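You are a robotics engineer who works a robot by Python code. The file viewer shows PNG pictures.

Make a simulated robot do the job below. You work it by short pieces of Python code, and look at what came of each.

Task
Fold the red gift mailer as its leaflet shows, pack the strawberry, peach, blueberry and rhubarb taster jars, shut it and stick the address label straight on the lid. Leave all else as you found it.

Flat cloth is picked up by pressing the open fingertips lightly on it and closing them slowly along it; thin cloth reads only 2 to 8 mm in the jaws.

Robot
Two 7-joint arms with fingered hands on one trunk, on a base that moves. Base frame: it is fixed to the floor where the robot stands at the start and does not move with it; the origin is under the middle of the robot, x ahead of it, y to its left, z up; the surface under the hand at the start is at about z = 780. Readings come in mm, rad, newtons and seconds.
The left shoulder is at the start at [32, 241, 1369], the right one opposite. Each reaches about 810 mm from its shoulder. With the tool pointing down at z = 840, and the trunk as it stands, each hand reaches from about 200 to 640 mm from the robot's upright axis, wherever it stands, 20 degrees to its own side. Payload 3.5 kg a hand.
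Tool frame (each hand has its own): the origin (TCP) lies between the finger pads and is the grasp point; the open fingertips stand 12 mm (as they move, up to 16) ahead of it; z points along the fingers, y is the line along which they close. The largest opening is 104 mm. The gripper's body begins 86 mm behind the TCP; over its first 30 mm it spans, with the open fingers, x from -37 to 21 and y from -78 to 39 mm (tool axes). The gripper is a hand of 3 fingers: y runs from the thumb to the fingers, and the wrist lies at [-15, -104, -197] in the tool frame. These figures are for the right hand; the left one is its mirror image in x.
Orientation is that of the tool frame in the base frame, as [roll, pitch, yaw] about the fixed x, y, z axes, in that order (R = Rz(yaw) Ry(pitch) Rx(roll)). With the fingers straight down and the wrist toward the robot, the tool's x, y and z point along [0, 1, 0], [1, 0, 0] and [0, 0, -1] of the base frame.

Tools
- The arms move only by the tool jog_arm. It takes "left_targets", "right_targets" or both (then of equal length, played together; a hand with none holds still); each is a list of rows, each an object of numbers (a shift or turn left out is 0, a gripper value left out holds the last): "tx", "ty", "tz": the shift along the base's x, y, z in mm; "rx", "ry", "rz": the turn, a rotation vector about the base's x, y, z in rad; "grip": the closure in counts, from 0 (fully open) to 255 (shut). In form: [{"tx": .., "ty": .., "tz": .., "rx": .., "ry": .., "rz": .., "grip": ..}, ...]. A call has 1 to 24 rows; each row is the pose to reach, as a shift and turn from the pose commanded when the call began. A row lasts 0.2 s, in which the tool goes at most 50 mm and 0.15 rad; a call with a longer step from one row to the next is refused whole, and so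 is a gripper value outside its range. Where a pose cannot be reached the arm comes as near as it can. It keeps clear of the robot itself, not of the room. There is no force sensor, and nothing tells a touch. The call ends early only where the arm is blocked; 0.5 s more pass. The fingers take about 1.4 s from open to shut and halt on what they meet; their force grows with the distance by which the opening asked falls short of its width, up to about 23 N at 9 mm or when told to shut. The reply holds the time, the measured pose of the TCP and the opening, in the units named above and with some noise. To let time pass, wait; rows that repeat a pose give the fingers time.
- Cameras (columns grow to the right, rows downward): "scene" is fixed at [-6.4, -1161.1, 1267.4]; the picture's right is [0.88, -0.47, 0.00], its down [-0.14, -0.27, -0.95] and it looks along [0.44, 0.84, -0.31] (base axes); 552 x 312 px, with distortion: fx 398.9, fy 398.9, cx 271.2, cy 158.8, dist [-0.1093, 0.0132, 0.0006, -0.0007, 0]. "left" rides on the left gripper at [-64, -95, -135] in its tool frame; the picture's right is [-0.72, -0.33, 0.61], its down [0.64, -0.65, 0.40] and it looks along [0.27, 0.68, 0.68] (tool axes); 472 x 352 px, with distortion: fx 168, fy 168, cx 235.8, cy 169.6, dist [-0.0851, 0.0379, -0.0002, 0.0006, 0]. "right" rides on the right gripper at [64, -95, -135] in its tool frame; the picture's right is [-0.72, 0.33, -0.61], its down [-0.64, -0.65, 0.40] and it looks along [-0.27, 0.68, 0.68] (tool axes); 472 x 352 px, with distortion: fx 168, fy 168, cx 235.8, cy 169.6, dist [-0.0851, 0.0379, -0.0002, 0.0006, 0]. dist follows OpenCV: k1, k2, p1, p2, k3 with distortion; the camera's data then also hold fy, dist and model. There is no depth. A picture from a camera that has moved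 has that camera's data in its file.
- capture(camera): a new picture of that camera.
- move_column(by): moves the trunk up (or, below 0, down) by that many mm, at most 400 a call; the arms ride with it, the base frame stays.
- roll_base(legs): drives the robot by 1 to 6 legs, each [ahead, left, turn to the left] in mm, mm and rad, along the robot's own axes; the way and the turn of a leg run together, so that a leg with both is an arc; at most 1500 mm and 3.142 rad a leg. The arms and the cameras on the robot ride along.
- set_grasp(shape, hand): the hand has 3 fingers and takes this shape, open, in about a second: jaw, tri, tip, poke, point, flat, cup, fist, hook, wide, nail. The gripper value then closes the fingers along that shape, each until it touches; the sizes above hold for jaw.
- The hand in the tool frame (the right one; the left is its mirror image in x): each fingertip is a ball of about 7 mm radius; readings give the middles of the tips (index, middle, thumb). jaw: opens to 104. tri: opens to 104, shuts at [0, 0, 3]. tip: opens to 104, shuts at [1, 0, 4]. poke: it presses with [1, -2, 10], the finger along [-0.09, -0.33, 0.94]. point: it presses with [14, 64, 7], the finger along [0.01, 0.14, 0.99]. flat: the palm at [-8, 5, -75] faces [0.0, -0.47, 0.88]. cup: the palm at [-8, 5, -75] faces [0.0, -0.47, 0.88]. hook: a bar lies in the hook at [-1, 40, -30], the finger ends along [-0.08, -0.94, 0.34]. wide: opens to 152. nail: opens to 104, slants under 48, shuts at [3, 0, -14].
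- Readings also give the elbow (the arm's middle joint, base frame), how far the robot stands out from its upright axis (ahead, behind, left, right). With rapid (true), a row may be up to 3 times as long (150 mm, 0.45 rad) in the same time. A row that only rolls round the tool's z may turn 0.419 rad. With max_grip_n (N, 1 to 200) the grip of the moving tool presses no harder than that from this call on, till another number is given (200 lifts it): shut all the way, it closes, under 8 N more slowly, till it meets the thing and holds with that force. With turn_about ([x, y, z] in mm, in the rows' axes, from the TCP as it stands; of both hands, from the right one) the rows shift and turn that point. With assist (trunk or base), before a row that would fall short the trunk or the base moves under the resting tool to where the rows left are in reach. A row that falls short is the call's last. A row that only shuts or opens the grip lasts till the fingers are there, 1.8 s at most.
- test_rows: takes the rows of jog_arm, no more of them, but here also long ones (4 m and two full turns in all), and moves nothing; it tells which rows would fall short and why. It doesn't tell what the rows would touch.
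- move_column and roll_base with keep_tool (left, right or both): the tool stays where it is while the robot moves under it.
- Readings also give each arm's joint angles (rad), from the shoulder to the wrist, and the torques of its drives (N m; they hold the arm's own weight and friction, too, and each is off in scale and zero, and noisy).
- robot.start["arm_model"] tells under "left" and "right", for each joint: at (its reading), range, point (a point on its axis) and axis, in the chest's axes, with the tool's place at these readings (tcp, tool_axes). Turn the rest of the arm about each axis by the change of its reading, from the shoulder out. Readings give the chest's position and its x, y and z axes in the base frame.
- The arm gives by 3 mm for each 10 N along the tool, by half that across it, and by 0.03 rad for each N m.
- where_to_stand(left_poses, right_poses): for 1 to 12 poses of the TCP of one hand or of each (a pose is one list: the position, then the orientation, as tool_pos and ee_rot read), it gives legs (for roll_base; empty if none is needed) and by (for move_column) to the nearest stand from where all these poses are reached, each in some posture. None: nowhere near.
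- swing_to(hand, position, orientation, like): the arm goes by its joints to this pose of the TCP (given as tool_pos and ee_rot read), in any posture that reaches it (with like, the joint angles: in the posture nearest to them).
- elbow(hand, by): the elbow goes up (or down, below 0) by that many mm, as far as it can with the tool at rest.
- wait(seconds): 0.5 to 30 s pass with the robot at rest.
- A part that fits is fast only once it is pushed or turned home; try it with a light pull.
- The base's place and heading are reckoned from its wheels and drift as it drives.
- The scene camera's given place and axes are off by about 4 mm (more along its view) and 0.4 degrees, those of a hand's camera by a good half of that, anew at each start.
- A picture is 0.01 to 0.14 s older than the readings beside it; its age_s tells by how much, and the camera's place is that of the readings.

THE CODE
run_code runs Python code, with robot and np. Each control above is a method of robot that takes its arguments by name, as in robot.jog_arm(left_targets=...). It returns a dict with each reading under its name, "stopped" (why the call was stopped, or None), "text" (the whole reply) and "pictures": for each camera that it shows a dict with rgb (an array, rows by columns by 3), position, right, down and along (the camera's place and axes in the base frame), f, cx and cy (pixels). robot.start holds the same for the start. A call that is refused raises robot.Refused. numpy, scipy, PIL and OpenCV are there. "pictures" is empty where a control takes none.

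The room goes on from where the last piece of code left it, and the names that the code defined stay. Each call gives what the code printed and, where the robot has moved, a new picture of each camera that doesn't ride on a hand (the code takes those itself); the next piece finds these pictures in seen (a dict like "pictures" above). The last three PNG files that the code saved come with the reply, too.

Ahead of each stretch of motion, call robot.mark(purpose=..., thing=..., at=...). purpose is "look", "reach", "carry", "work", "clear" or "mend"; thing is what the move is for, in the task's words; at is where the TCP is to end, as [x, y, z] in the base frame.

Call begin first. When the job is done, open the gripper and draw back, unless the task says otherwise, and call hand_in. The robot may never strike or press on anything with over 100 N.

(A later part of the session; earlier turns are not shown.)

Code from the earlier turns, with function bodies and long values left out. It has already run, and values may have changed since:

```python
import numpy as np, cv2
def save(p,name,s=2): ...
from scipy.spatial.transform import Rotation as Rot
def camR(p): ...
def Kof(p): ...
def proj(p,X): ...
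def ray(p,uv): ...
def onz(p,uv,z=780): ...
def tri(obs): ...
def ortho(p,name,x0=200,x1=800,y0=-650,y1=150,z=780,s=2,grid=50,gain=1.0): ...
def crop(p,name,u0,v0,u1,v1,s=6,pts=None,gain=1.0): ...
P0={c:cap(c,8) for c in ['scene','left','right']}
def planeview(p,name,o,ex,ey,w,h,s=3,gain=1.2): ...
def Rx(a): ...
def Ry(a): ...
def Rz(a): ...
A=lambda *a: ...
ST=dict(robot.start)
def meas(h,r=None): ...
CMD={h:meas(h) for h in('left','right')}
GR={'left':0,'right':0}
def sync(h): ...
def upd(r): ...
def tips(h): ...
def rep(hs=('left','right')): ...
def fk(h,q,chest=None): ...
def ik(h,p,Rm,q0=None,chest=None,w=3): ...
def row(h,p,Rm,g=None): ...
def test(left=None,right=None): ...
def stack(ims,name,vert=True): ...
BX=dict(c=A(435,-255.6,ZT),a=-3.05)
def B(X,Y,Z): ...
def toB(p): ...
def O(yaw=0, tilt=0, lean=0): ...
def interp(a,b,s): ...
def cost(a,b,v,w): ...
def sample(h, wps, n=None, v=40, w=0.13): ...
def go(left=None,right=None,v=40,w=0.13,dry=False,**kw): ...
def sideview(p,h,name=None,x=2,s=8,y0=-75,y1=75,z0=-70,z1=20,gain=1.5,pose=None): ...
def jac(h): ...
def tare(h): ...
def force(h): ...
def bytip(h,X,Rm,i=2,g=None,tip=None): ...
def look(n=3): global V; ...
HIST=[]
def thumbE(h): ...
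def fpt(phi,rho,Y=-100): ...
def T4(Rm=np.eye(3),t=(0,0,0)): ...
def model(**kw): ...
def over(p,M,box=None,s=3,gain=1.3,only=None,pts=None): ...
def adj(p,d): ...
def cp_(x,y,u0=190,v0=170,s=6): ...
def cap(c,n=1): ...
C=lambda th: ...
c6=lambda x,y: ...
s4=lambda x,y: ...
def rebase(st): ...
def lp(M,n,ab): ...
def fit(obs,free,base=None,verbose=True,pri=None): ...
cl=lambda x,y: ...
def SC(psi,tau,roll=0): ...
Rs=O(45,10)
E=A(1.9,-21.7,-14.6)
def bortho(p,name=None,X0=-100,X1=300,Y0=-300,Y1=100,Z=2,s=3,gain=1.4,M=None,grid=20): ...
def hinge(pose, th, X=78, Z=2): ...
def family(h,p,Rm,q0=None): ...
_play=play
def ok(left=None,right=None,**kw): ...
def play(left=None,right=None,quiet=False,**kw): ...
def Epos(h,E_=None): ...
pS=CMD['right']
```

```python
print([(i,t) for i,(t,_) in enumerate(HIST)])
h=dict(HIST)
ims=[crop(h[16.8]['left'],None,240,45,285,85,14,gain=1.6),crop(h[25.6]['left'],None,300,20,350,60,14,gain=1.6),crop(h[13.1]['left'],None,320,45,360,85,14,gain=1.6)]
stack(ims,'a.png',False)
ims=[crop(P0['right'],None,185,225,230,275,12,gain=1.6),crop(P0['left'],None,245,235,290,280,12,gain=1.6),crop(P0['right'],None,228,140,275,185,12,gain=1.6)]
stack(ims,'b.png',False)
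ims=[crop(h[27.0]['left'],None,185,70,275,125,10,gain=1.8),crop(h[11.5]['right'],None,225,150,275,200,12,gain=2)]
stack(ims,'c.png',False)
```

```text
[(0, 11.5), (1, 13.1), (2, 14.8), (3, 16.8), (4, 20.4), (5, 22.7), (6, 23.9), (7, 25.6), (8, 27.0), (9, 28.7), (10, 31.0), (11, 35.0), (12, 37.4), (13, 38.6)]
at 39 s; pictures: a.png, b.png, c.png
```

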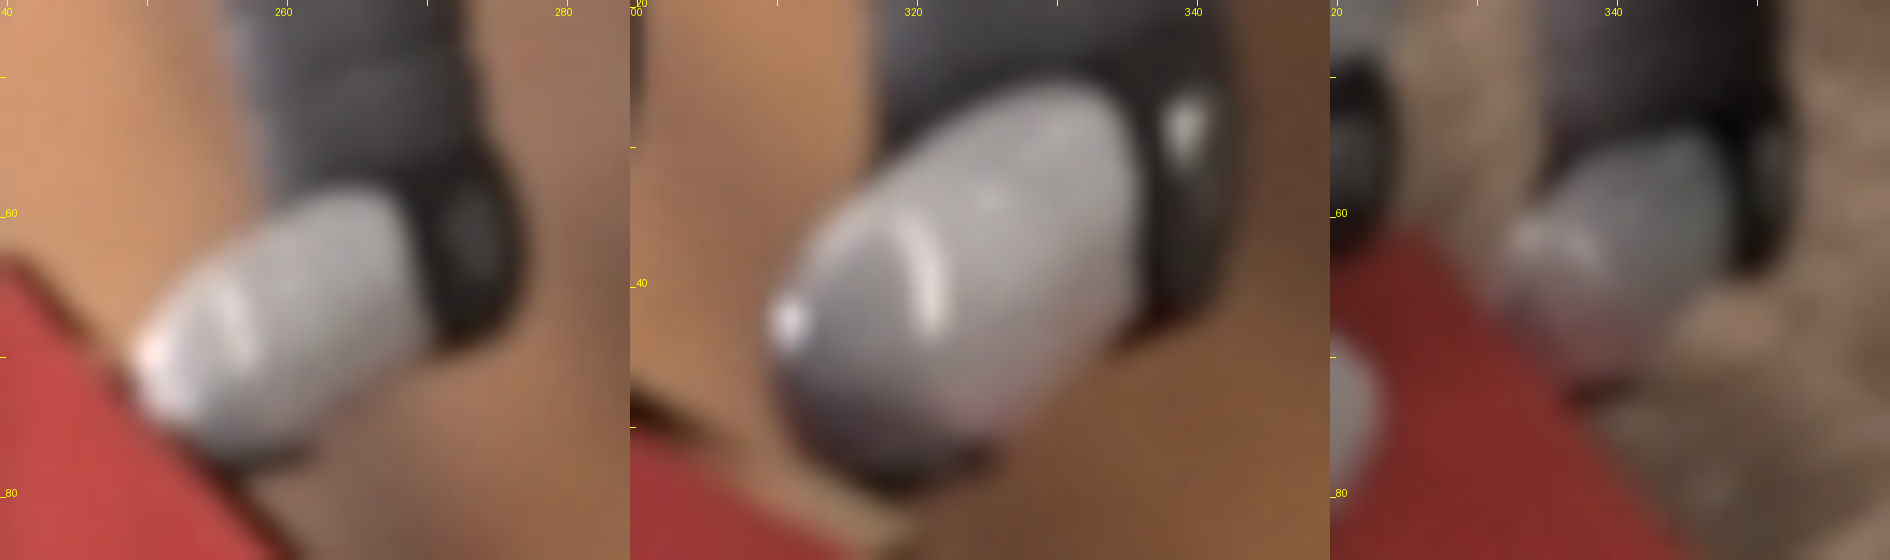

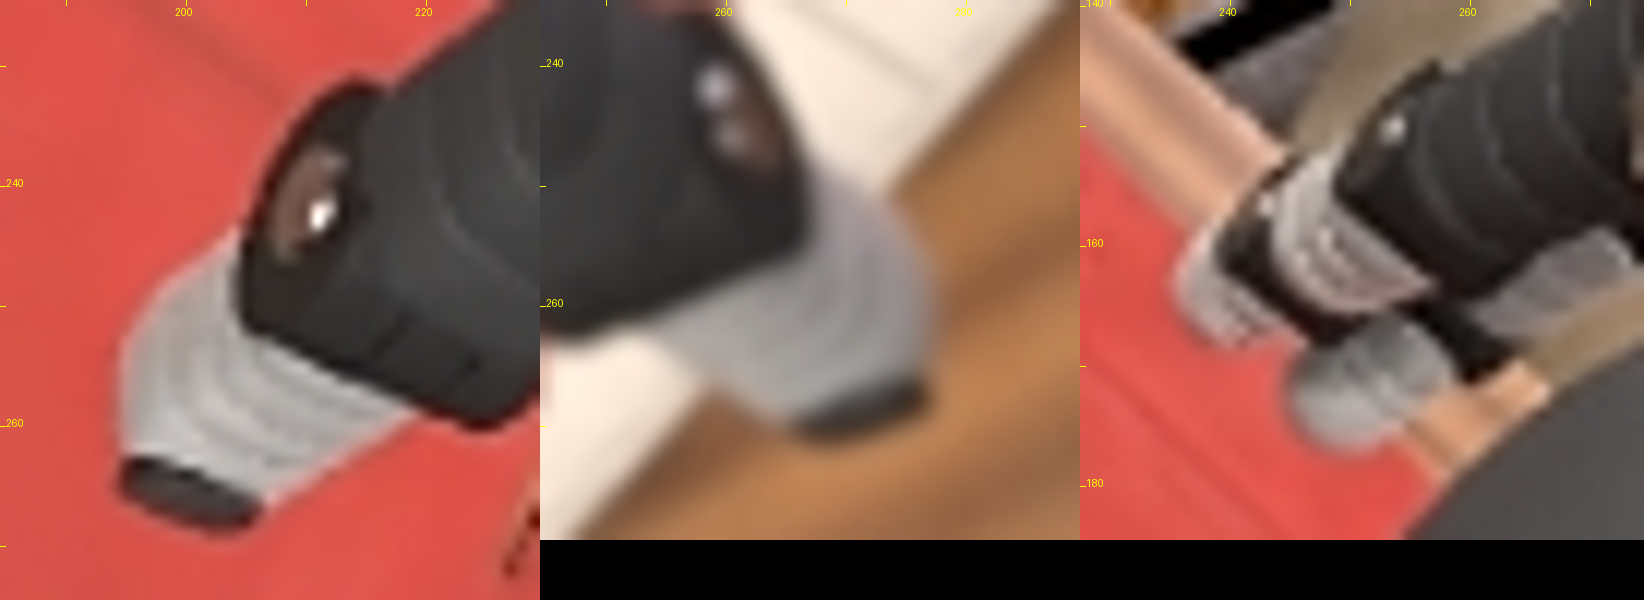

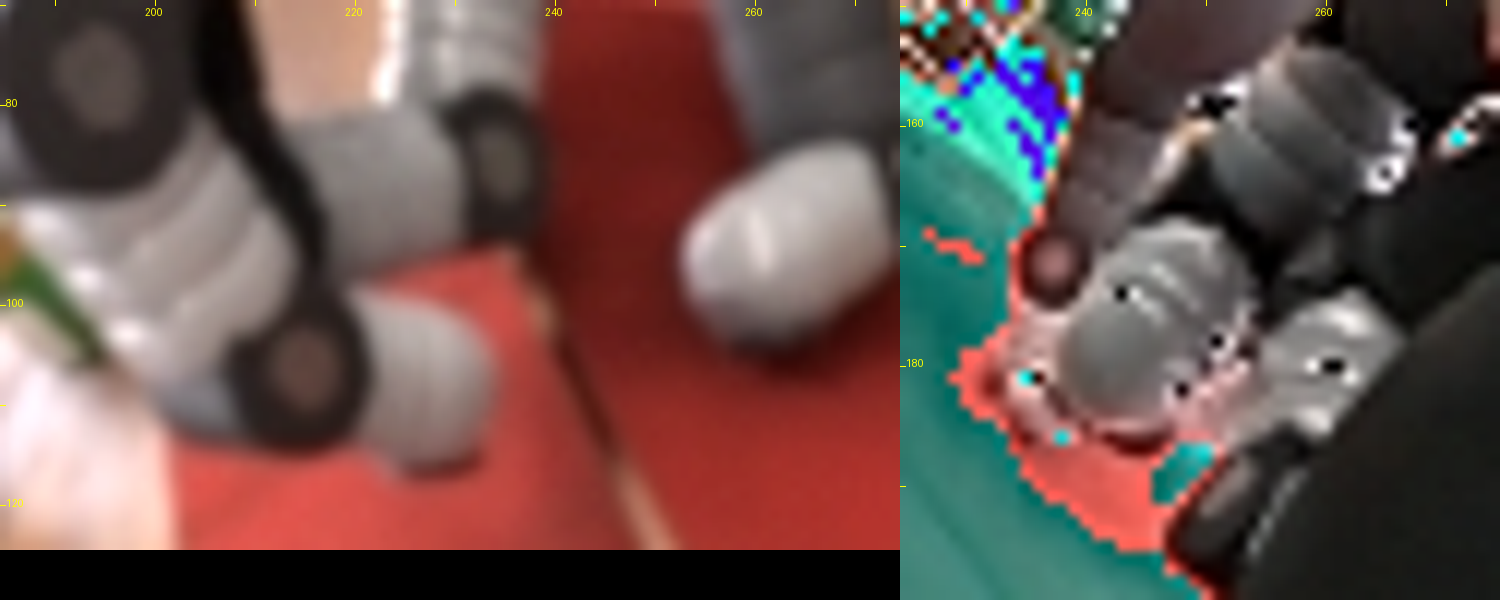

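```python
def pose_from_cam(p,h='right'):
    # tool pose from the camera's given place
    s=1 if h=='right' else -1
    return None
# mount of the right camera from the latest reading
pm,Rm_=meas('right'); c=V['right']; MT=(Rm_.T@(c['position']-pm), camR(c)@Rm_); print(MT[0])
def toolpose(c): 
    Rm=camR(c).T@MT[1]; return c['position']-Rm@MT[0],Rm
ims=[]
for t,ul,ur in((16.8,(273.3,62),(217,234)),(25.6,(339.5,30),(216.5,236)),(22.7,None,None),(14.8,None,None)):
    ps=toolpose(h[t]['right'])
    print(t,'left cam in tool frame',ps[1].T@(h[t]['left']['position']-ps[0]))
    if ul:
        X,e=tri([(h[t]['left'],ul),(h[t]['right'],ur)]); print(' knuckle cap',ps[1].T@(X-ps[0]),e)
    ims.append(sideview(h[t]['left'],'right',x=2,s=8,y0=-60,y1=60,z0=-55,z1=10,pose=ps))
stack([np.concatenate([np.array(ims[0]),np.array(ims[1])],1),np.concatenate([np.array(ims[2]),np.array(ims[3])],1)],'a.png')
```

```text
[  62.   -93.2 -135.9]
16.8 left cam in tool frame [149.6 128.9 -19.8]
 knuckle cap [  6.7 -42.9 -17.1] [array([-1.4, -0.6]), array([-2.2,  0.4])]
25.6 left cam in tool frame [ 79.6 134.6  -3.1]
 knuckle cap [  5.7 -43.6 -16.3] [array([-1.5, -0.5]), array([-1.6, -0. ])]
22.7 left cam in tool frame [ 91.5 120.8 -39.3]
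14.8 left cam in tool frame [112.7 196.2 -16.6]
at 39 s; pictures: a.png
```

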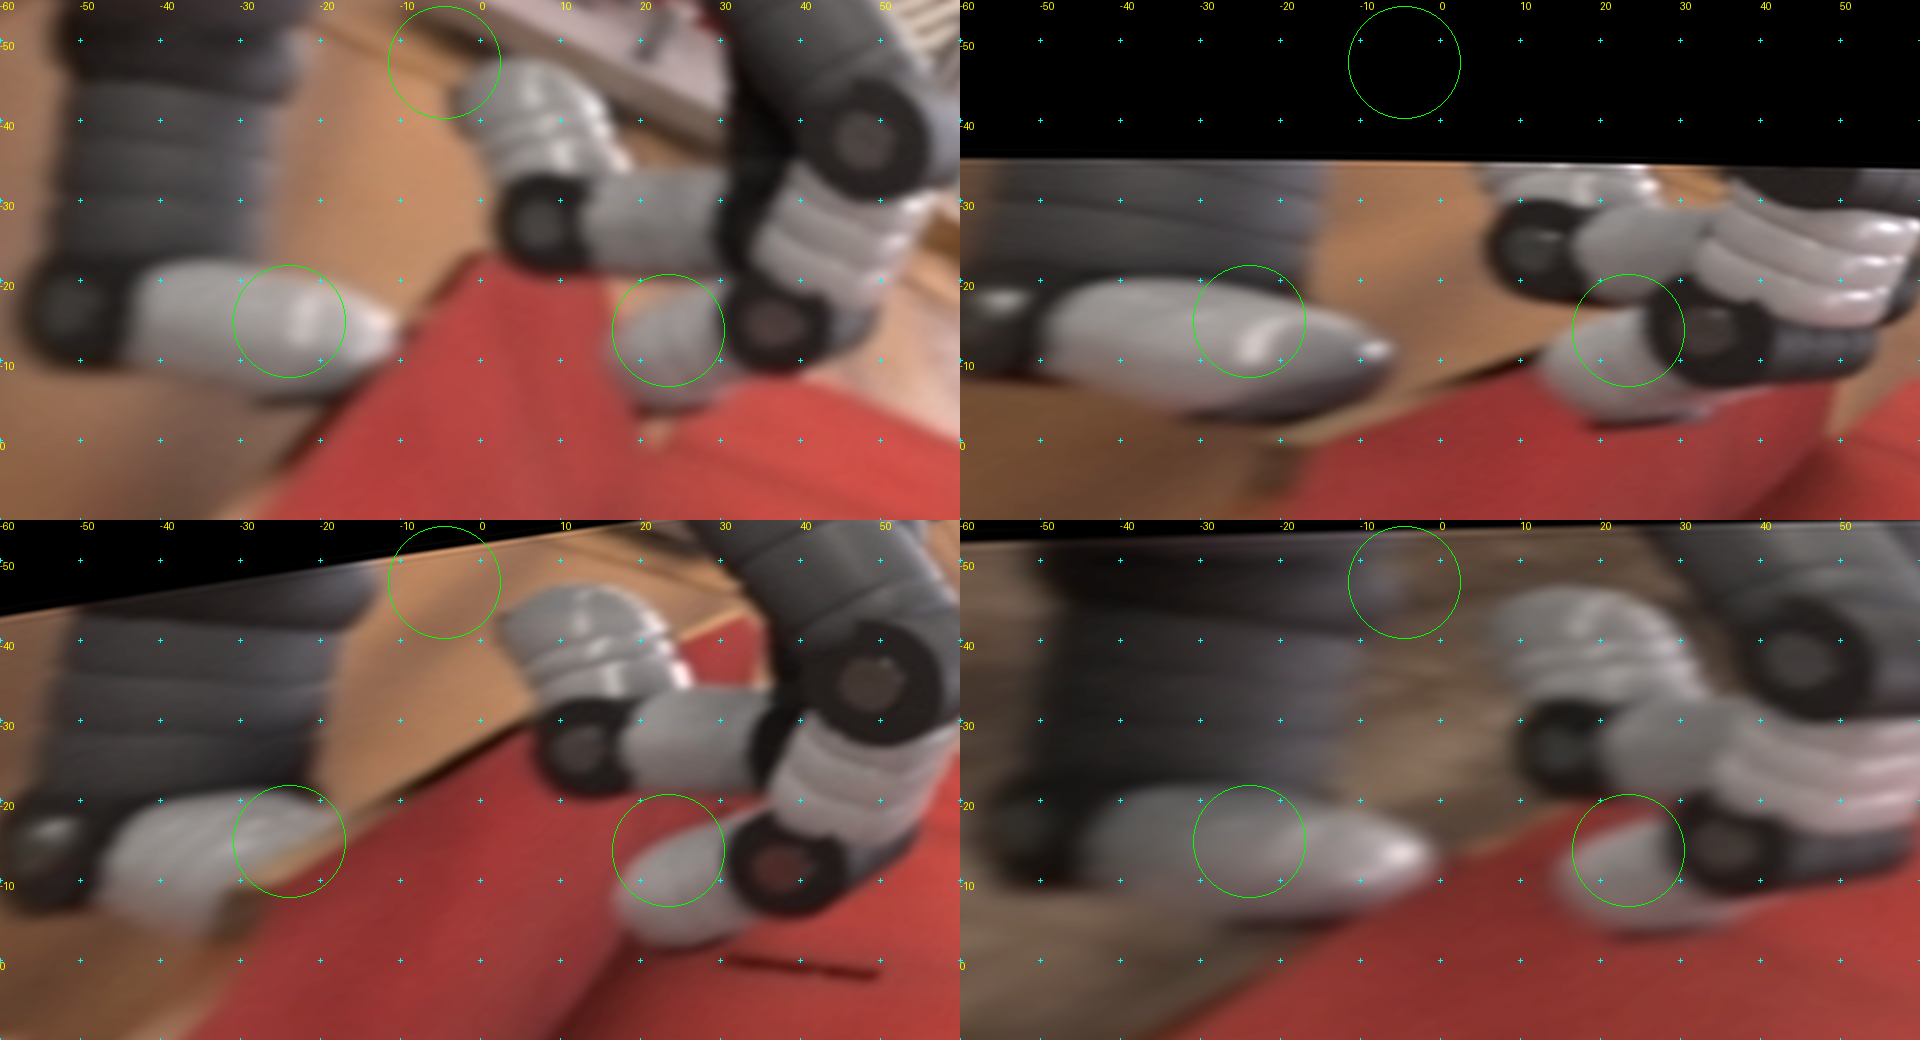

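```python
robot.mark(purpose='mend',thing='back wall and lid of the red gift mailer (get under it)',at=B(180,-135,30).tolist())
pp=bytip('right',B(168,-148,28),Rs,tip=A(1,-37,-8))
go(right=[(pp[0],pp[1],110)],v=8); r=robot.wait(seconds=0.5); upd(r); print(ST['right_fingertips'],ST['right_gripper_width'])
look()
stack([sideview(V['right'],'right',x=8,s=7,y0=-75,y1=45),over(V['right'],None,(170,140,290,280),5)],'a.png',False)
bortho(V['right'],'b.png',X0=100,X1=240,Y0=-210,Y1=-70,s=5,M=model(F=87),grid=10)
```

```text
t 39.7 stopped None
right [ 678.1 -331.8  807.6] err [-0.8 -1.5  1.1] [ 0.1  0.1 -0.5] w 58.7 q [1.53, 0.25, -2.41, 1.02, 0.51, 0.24, 1.25] tq [15.0, -0.56, 3.6, -2.08, 0.19, 0.16, 0.09] elb [436.3, -555.8, 1175.5]
   tips [[697.4, -302.8, 818.8], [678.5, -347.2, 853.3], [656.7, -362.9, 806.8]]
[[0.4, 36.3, -5.0], [-8.9, -4.4, -47.2], [0.2, -37.3, -5.8]] 59.0
at 40 s; pictures: scene, a.png, b.png
```

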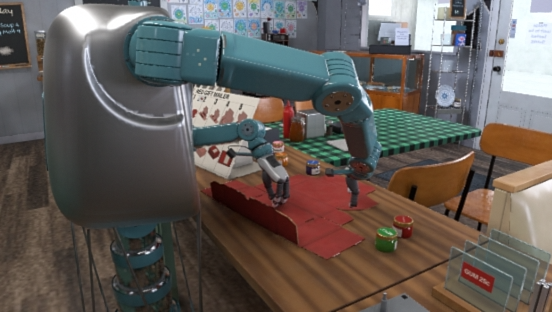

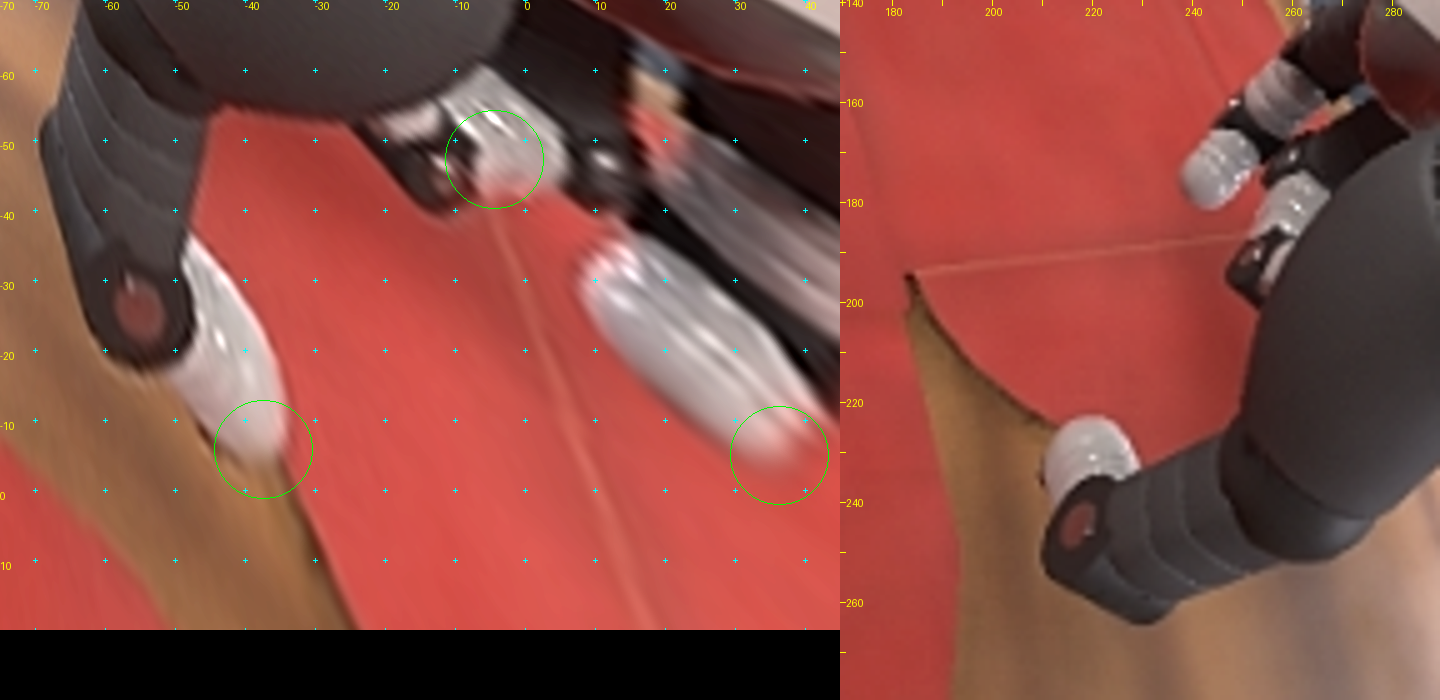

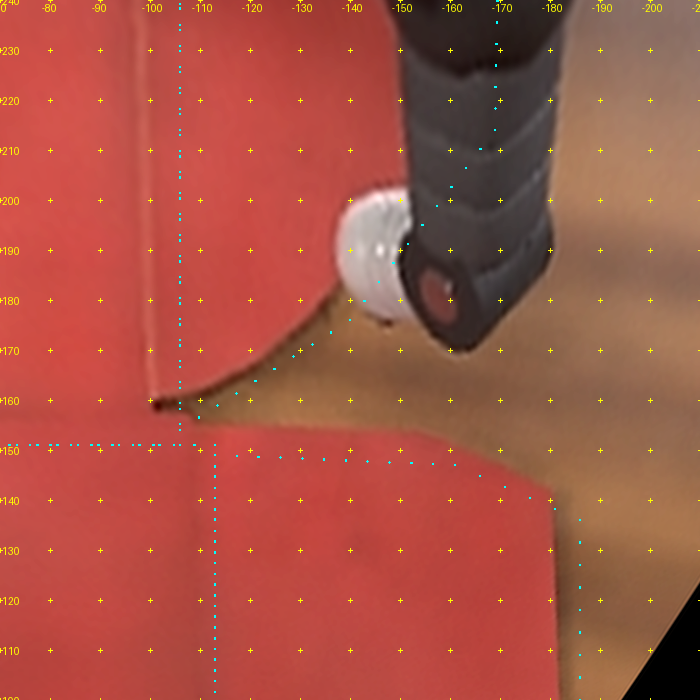

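```python
E=np.array(ST['right_fingertips'][2])+1.7*A(0,.73,.68); print(E)
Rs=O(45,17)
def Epos(h):
    p,Rm=meas(h); return toB(p+Rm@(np.array(ST[h+'_fingertips'][2])+1.7*A(0,.73,.68)))
go(right=[bytip('right',B(171,-146,13),Rs,tip=E)],v=12,quiet=True); print('E',Epos('right'),ST['right_fingertips'][2]); tare('right')
go(right=[bytip('right',B(171,-146,6),Rs,tip=E)],v=6,quiet=True); print('E',Epos('right'),force('right'),ST['right_fingertips'][2])
robot.mark(purpose='work',thing='back wall and lid of the red gift mailer (get under it)',at=bytip('right',B(181.5,-135.5,6),Rs,tip=E)[0].tolist())
go(right=[bytip('right',B(181.5,-135.5,6),Rs,tip=E)],v=5); print('E',Epos('right'),force('right'),ST['right_fingertips'][2])
look()
stack([bortho(V['right'],X0=100,X1=240,Y0=-210,Y1=-70,s=5,M=model(F=87),grid=10),over(V['right'],None,(170,170,260,270),7),over(V['scene'],None,(320,175,390,235),8)],'a.png',False)
```

```text
[  0.2 -36.1  -4.6]
E [ 171.2 -148.1   13.5] [-1.4, -37.1, -5.2]
E [ 169.3 -146.2    8.1] [0.1 0.3 0.9] [-0.3, -37.0, -6.9]
t 42.7 stopped None
right [ 686.4 -318.3  793.6] err [-1.5 -1.7  1.5] [-0.1  0.1  0.1] w 58.9 q [1.37, 0.27, -2.22, 0.88, 0.49, 0.3, 1.1] tq [13.53, -1.11, 3.32, -1.31, 0.31, 0.26, 0.16] elb [422.7, -553.0, 1130.8]
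   tips [[704.5, -290.4, 808.9], [683.9, -338.2, 837.5], [664.8, -350.4, 788.8]]
E [ 178.8 -137.8    8. ] [-2.6 -2.6  3.6] [0.2, -38.4, -6.6]
at 43 s; pictures: scene, a.png
```

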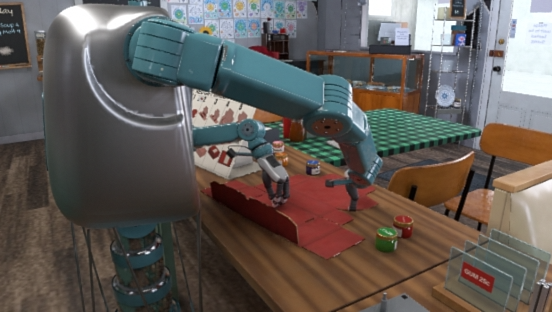

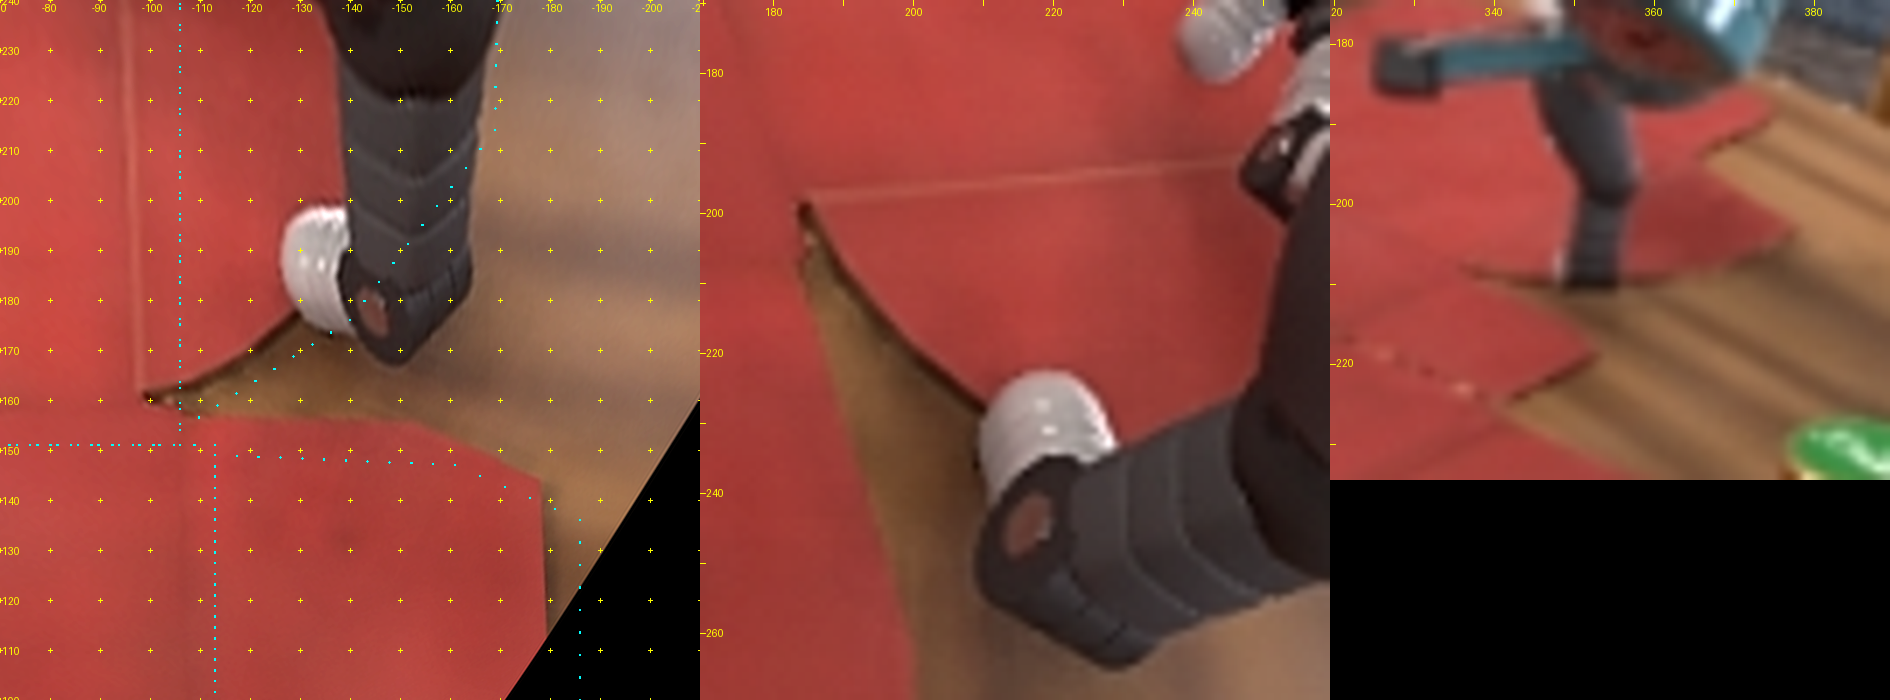

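```python
pS=CMD['right']
robot.mark(purpose='work',thing='back wall and lid of the red gift mailer (fold up)',at=hinge(pS,55,X=83,Z=2.5)[0].tolist())
play(right=[hinge(pS,t,X=83,Z=2.5) for t in(1.5,3.5,6.5,10)]); print('E',Epos('right'),ST['right_fingertips'][2])
look()
stack([over(V['right'],None,(150,130,300,280),5),over(V['scene'],None,(270,160,400,250),8)],'a.png',False)
```

```text
t 43.8 stopped None
right [ 684.1 -318.1  814.2] err [-0.3 -0.8  0.7] [-0.1  0.4 -0. ] w 59.0 q [1.24, 0.44, -1.86, 1.11, 0.43, 0.14, 0.76] tq [13.05, 0.29, 4.81, 0.3, 0.15, 0.6, 0.09] elb [402.7, -602.8, 1110.8]
   tips [[699.4, -290.8, 833.2], [674.4, -339.4, 856.4], [663.7, -349.9, 804.8]]
E [ 177.9 -137.1   24.2] [0.2, -38.4, -6.6]
at 44 s; pictures: scene, a.png
```

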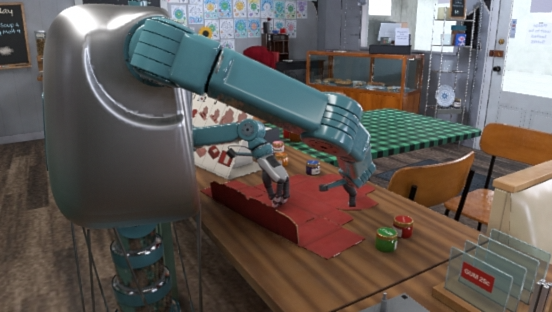

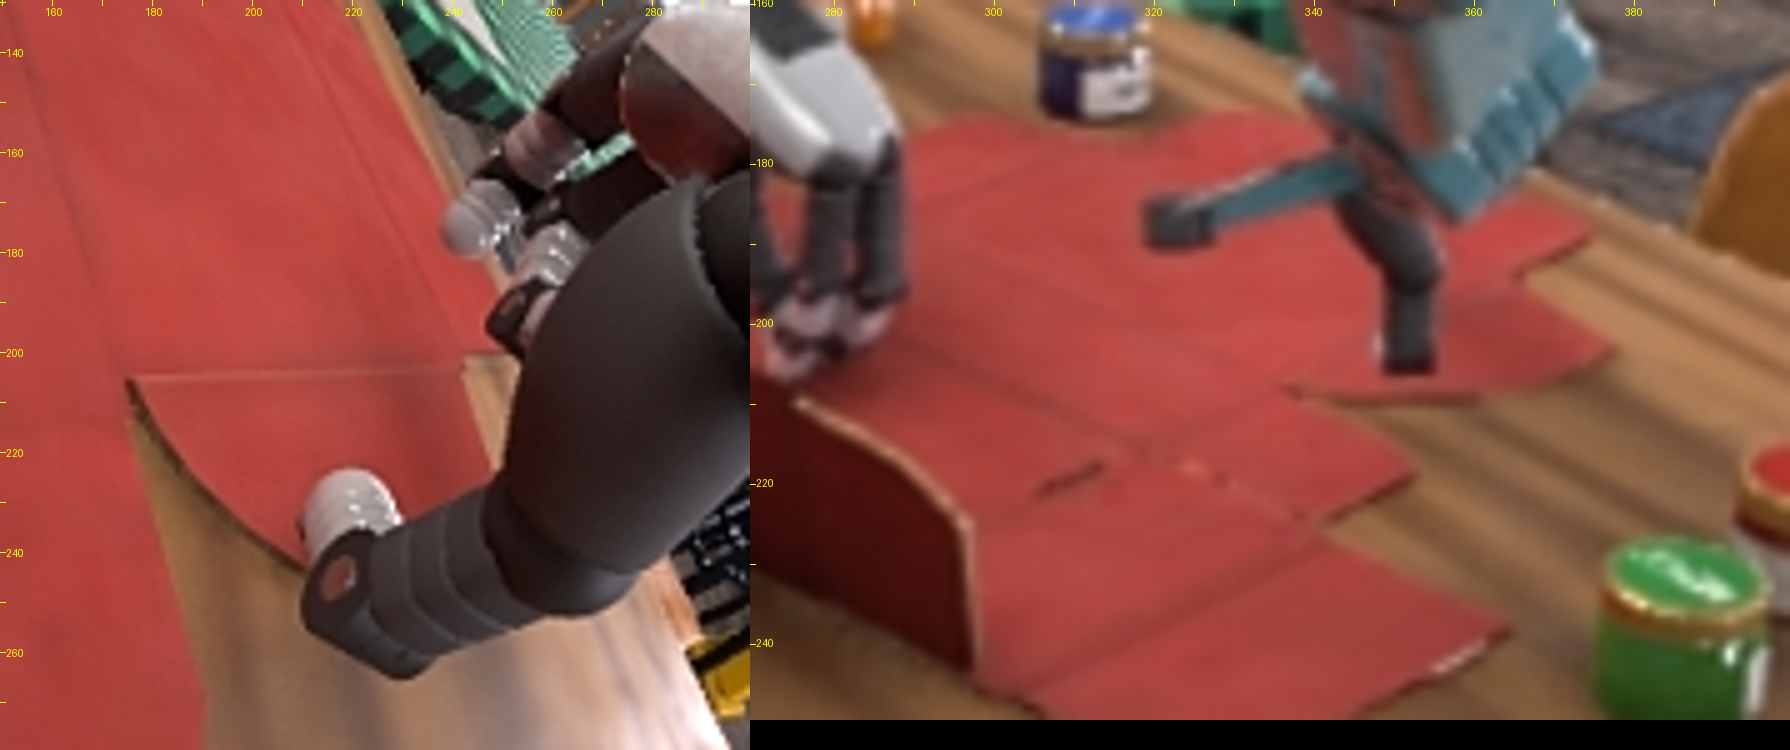

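```python
JI=A(6.3,59,3.3); JM=A(-11,59,3.8); JT=A(0,-59,2.4)
RODb=np.array([[1,0,0],[0,0,1],[0,-1,0.]])  # tool x=+X, y=-Z, z=+Y
def ROD(rho,dn,dr,th):
    # rho: roll about the hinge; dn: tool z tilted into the panel's back; dr: tool z tilted toward the hinge; th: panel angle
    return Rz(BX['a'])@Ry(-th)@Rz(dr)@Rx(-dn)@Ry(-(rho-th))@RODb
def bw(th,r,Y,d=10,X=78,Z=2.5):
    a=np.radians(th); return B(X+r*np.cos(a)+d*np.sin(a),Y,Z+r*np.sin(a)-d*np.cos(a))
BXold=dict(BX); BX.update(c=A(440,-258,780),a=3.)
chest=(np.array(ST['chest position'])-A(80,0,0),np.array(ST['chest axes']).T)
q=[.8,.4,-.6,1.3,0,-.6,1.5]
plan=[(14,30,7,-15),(35,45,0,0),(60,60,-5,15),(85,72,-5,22),(110,78,0,25),(134,78,10,25)]
for th,rho,dn,dr in plan:
    Rm=ROD(rho,dn,dr,th); p=bw(th,115,-110)-Rm@JI
    q,e,pts=ik('right',p,Rm,q0=q,chest=chest,w=1)
    print(th,np.round(q,2).tolist(),round(e,1),'elb',toB(pts[3]).round(),'w6',toB(pts[5]).round(),'w7',toB(pts[6]).round(),'thumb',toB(p+Rm@JT).round(),'mid',toB(p+Rm@JM).round(),'palm',toB(p+Rm@A(-8,5,-75)).round(),'cam',toB(p+Rm@A(64,-95,-135)).round())
for yaw,tilt,lean in((0,0,0),(0,-10,0),(0,-10,-20),(0,-10,20)):
    Rm=O(yaw,tilt,lean)
    for z in(50,160):
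        q,e,pts=ik('left',B(-78,0,z),Rm,q0=[.2,.3,-.5,2,0,-1.5,.3],chest=chest,w=1); print(tilt,lean,z,np.round(q,2).tolist(),round(e,1),pts[3].round(),pts[5].round(),pts[6].round())
BX.update(BXold)
```

```text
14 [0.55, 0.17, -0.2, 1.11, 1.09, -0.99, 1.34] 0.0 elb [-234. -274.  202.] w6 [  43. -267.  163.] w7 [  70. -231.  132.] thumb [132. -88. 120.] mid [ 178. -106.   12.] palm [ 133. -172.   65.] cam [ 131. -227.  191.]
35 [0.58, 0.2, -0.11, 1.03, 1.35, -1.16, 0.79] 0.0 elb [-227. -287.  209.] w6 [  47. -310.  161.] w7 [  71. -267.  137.] thumb [  90. -111.  139.] mid [ 166. -110.   48.] palm [ 130. -188.   88.] cam [ 110. -248.  210.]
60 [0.53, 0.29, -0.15, 1.24, 1.37, -1.26, 0.61] 0.0 elb [-244. -310.  206.] w6 [  36. -322.  200.] w7 [  55. -277.  175.] thumb [  41. -122.  153.] mid [ 136. -114.   83.] palm [ 107. -194.  127.] cam [  69. -241.  250.]
85 [0.27, 0.34, -0.12, 1.7, 1.2, -1.15, 0.64] 0.0 elb [-315. -321.  181.] w6 [ -39. -302.  223.] w7 [ -13. -262.  197.] thumb [ -15. -113.  149.] mid [  93. -116.  101.] palm [  52. -188.  150.] cam [ -14. -215.  267.]
110 [-0.1, 0.21, -0.05, 2.02, 0.94, -0.9, 0.64] 0.0 elb [-420. -280.  163.] w6 [-143. -263.  201.] w7 [-105. -230.  178.] thumb [-67. -87. 128.] mid [  44. -116.   98.] palm [ -19. -174.  141.] cam [-106. -180.  246.]
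134 [-0.38, 0.07, -0.08, 1.98, 1.23, -0.44, 0.29] 0.0 elb [-502. -234.  178.] w6 [-227. -220.  128.] w7 [-180. -195.  116.] thumb [-101.  -60.  101.] mid [   2. -111.   75.] palm [ -78. -158.   99.] cam [-178. -160.  193.]
0 0 50 [0.07, -0.07, -0.84, 1.97, -0.55, -1.54, 0.76] 0.0 [ 75. -60. 938.] [ 257. -252. 1027.] [ 290. -251.  983.]
0 0 160 [0.24, -0.17, -0.87, 2.18, -0.55, -1.93, 0.61] 0.0 [124. -92. 950.] [ 257. -252. 1137.] [ 290. -251. 1093.]
-10 0 50 [0.15, -0.12, -0.76, 1.92, -0.39, -1.69, 0.69] 0.0 [100. -74. 942.] [ 293. -251. 1042.] [ 318. -249.  993.]
-10 0 160 [1.07, 0.21, -1.36, 2.11, 0.58, -1.98, 1.62] 0.0 [ 317.   17. 1073.] [ 293. -251. 1152.] [ 318. -249. 1103.]
-10 -20 50 [-0.01, -0.06, -0.57, 2.06, -0.14, -1.43, 0.71] 0.0 [ 57. -51. 937.] [ 286. -184. 1026.] [ 313. -198.  979.]
-10 -20 160 [0.16, -0.17, -0.59, 2.28, -0.16, -1.85, 0.68] 0.0 [107. -84. 945.] [ 286. -184. 1136.] [ 313. -198. 1089.]
-10 20 50 [0.3, -0.2, -0.92, 1.68, -0.56, -1.88, 0.65] 0.0 [ 138. -101.  956.] [ 295. -319. 1036.] [ 320. -303.  989.]
-10 20 160 [0.23, -0.37, -0.82, 1.92, -0.82, -1.98, 0.3] 23.9 [ 120. -147.  969.] [ 287. -306. 1128.] [ 314. -291. 1082.]
at 44 s; pictures: none, as the robot has not moved
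```

```python
robot.mark(purpose='mend',thing='red gift mailer (new hold on its front wall)',at=B(-78,0,110).tolist())
go(left=[(CMD['left'][0]+A(0,0,25),None,255),(B(10,15,118),O(-55,0,-8),160)],right=[(CMD['right'][0]+A(0,-5,30),None,60),(B(185,-180,175),O(25,15),0)])
r=robot.roll_base(legs=[[-80,0,0]]); upd(r); sync('left'); sync('right'); rep()
r=robot.set_grasp(shape='jaw',hand='right'); upd(r); GR['right']=0
look()
def wortho(p,**k): return ortho(p,None,**k)
a=bortho(V['left'],X0=-120,X1=200,Y0=-280,Y1=200,s=2,M=model(F=87),grid=40); b=bortho(V['right'],X0=-20,X1=300,Y0=-380,Y1=100,s=2,M=model(F=87),grid=40)
stack([a,b],'a.png',False)
```

```text
t 46.0 stopped None
left [ 471.9 -234.9  905.5] err [ 1.7 -2.6  7.5] [-0.1 -0.5  0.1] w 38.1 q [0.38, 0.23, -0.61, 2.13, 0.5, -1.52, 0.12] tq [6.79, -1.56, 2.15, 3.65, 0.02, 0.73, -0.01] elb [249.4, 36.5, 957.8]
   tips [[486.2, -258.3, 902.9], [498.4, -245.1, 900.3], [452.3, -216.6, 902.7]]
right [ 678.4 -391.4  957.6] err [-1.6 -2.1  2.6] [-0.1  0.3 -0.5] w 98.3 q [1.74, 0.71, -2.07, 1.65, 0.82, -0.33, 0.94] tq [13.15, -0.85, 5.93, -0.56, -0.08, 0.51, 0.09] elb [391.6, -676.8, 1242.4]
   tips [[721.3, -359.7, 966.8], [670.5, -408.2, 1002.1], [631.6, -425.7, 940.3]]
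t 47.4 stopped None
left [ 393.9 -234.5  905.7] err [0. 0. 0.] [0. 0. 0.] w 38.1 q [0.38, 0.23, -0.61, 2.13, 0.5, -1.52, 0.12] tq [6.8, -1.27, 2.17, 3.77, 0.05, 0.71, -0.04] elb [171.7, 35.3, 956.7]
   tips [[408.2, -257.9, 903.2], [420.4, -244.7, 900.6], [374.3, -216.2, 902.8]]
right [ 602.  -390.6  957.6] err [0. 0. 0.] [0. 0. 0.] w 98.3 q [1.74, 0.71, -2.06, 1.66, 0.81, -0.33, 0.94] tq [12.84, -0.69, 5.85, -0.61, -0.18, 0.4, 0.14] elb [312.3, -678.0, 1240.8]
   tips [[644.7, -358.8, 967.0], [594.0, -407.5, 1002.1], [555.4, -425.1, 940.1]]
at 49 s; pictures: scene, a.png
```

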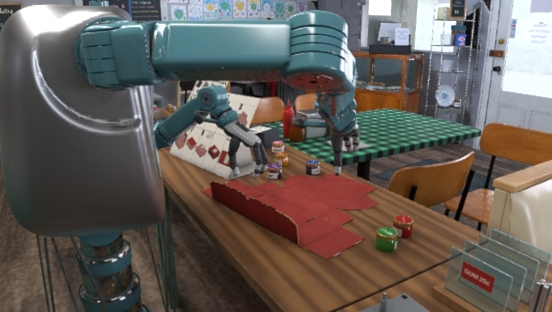

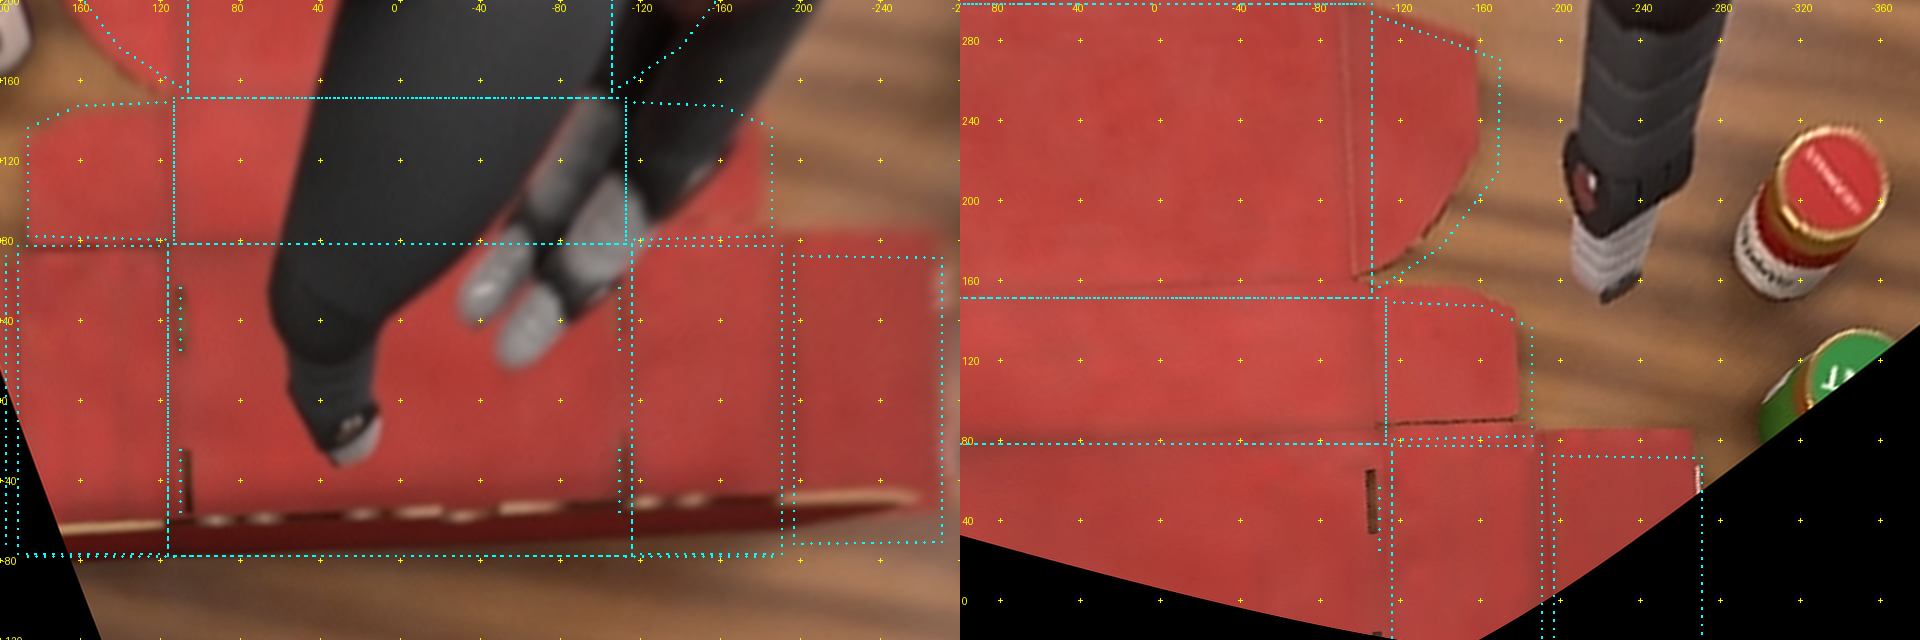

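```python
rebase(dict(x=4,y=0,yaw=2.2)); BO=dict(BX); BN=dict(c=A(440,-256,780),a=3.)
def eul(Rm): return Rot.from_matrix(Rm).as_euler('xyz').tolist()
def swing(h,p,Rm,like=None):
    kw=dict(hand=h,position=[float(x) for x in p],orientation=eul(Rm))
    if like is not None: kw['like']=[float(x) for x in like]
    r=robot.swing_to(**kw); upd(r); CMD[h]=(np.array(p),Rm)
    if np.linalg.norm(meas(h)[0]-p)>5: sync(h); print('off',r['text'][-300:])
    rep([h])
BX.update(BN)
Re=ROD(32,7,-20,0); pre=(B(185,-205,115)-Re@JI,Re)
qq,e,pts=ik('right',*pre,q0=[.55,.2,-.3,1.1,1.0,-1,1.3],w=1); print(np.round(qq,2),e,pre[0])
BX.update(BO)
robot.mark(purpose='reach',thing='back wall and lid of the red gift mailer',at=pre[0].tolist())
swing('right',*pre,like=qq)
Rp=O(0,-8,-15)
w=[(B(-82,5,108),Rp,150),(B(-82,0,46),Rp,150)]
robot.mark(purpose='reach',thing='front wall of the red gift mailer',at=w[-1][0].tolist())
if ok(left=w): go(left=w,v=30)
look()
stack([over(V['left'],model(F=87),None,2),over(V['right'],None,None,2)],'a.png',False)
```

```text
{'c': array([ 467.2, -248.2,  780. ]), 'a': 13.5}
[ 0.5  0.4 -0.1  1.5  1.1 -1.2  1.6] 0.004513915848663112 [ 601.2 -438.   941.8]
t 52.8 stopped None
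right [ 601.8 -437.6  941.3] err [ 0.6  0.4 -0.5] [-0.   0.1 -0. ] w 97.3 q [0.52, 0.38, -0.12, 1.48, 1.06, -1.19, 1.61] tq [10.81, 3.47, 2.56, 4.91, 0.49, 0.44, -0.03] elb [207.5, -604.9, 993.1]
   tips [[636.3, -451.2, 894.1], [623.2, -446.4, 885.4], [574.2, -420.1, 990.6]]
t 55.6 stopped None
left [ 389.6 -266.7  826.8] err [2.1 0.7 0.8] [0.1 0.  0.1] w 41.7 q [0.3, 0.12, -0.9, 1.94, -0.14, -1.56, 1.25] tq [5.39, -2.93, 1.54, 3.98, -0.38, 0.57, 0.0] elb [143.8, -2.8, 944.8]
   tips [[417.8, -267.0, 820.1], [413.5, -251.0, 816.1], [361.5, -274.3, 828.0]]
at 57 s; pictures: scene, a.png
```

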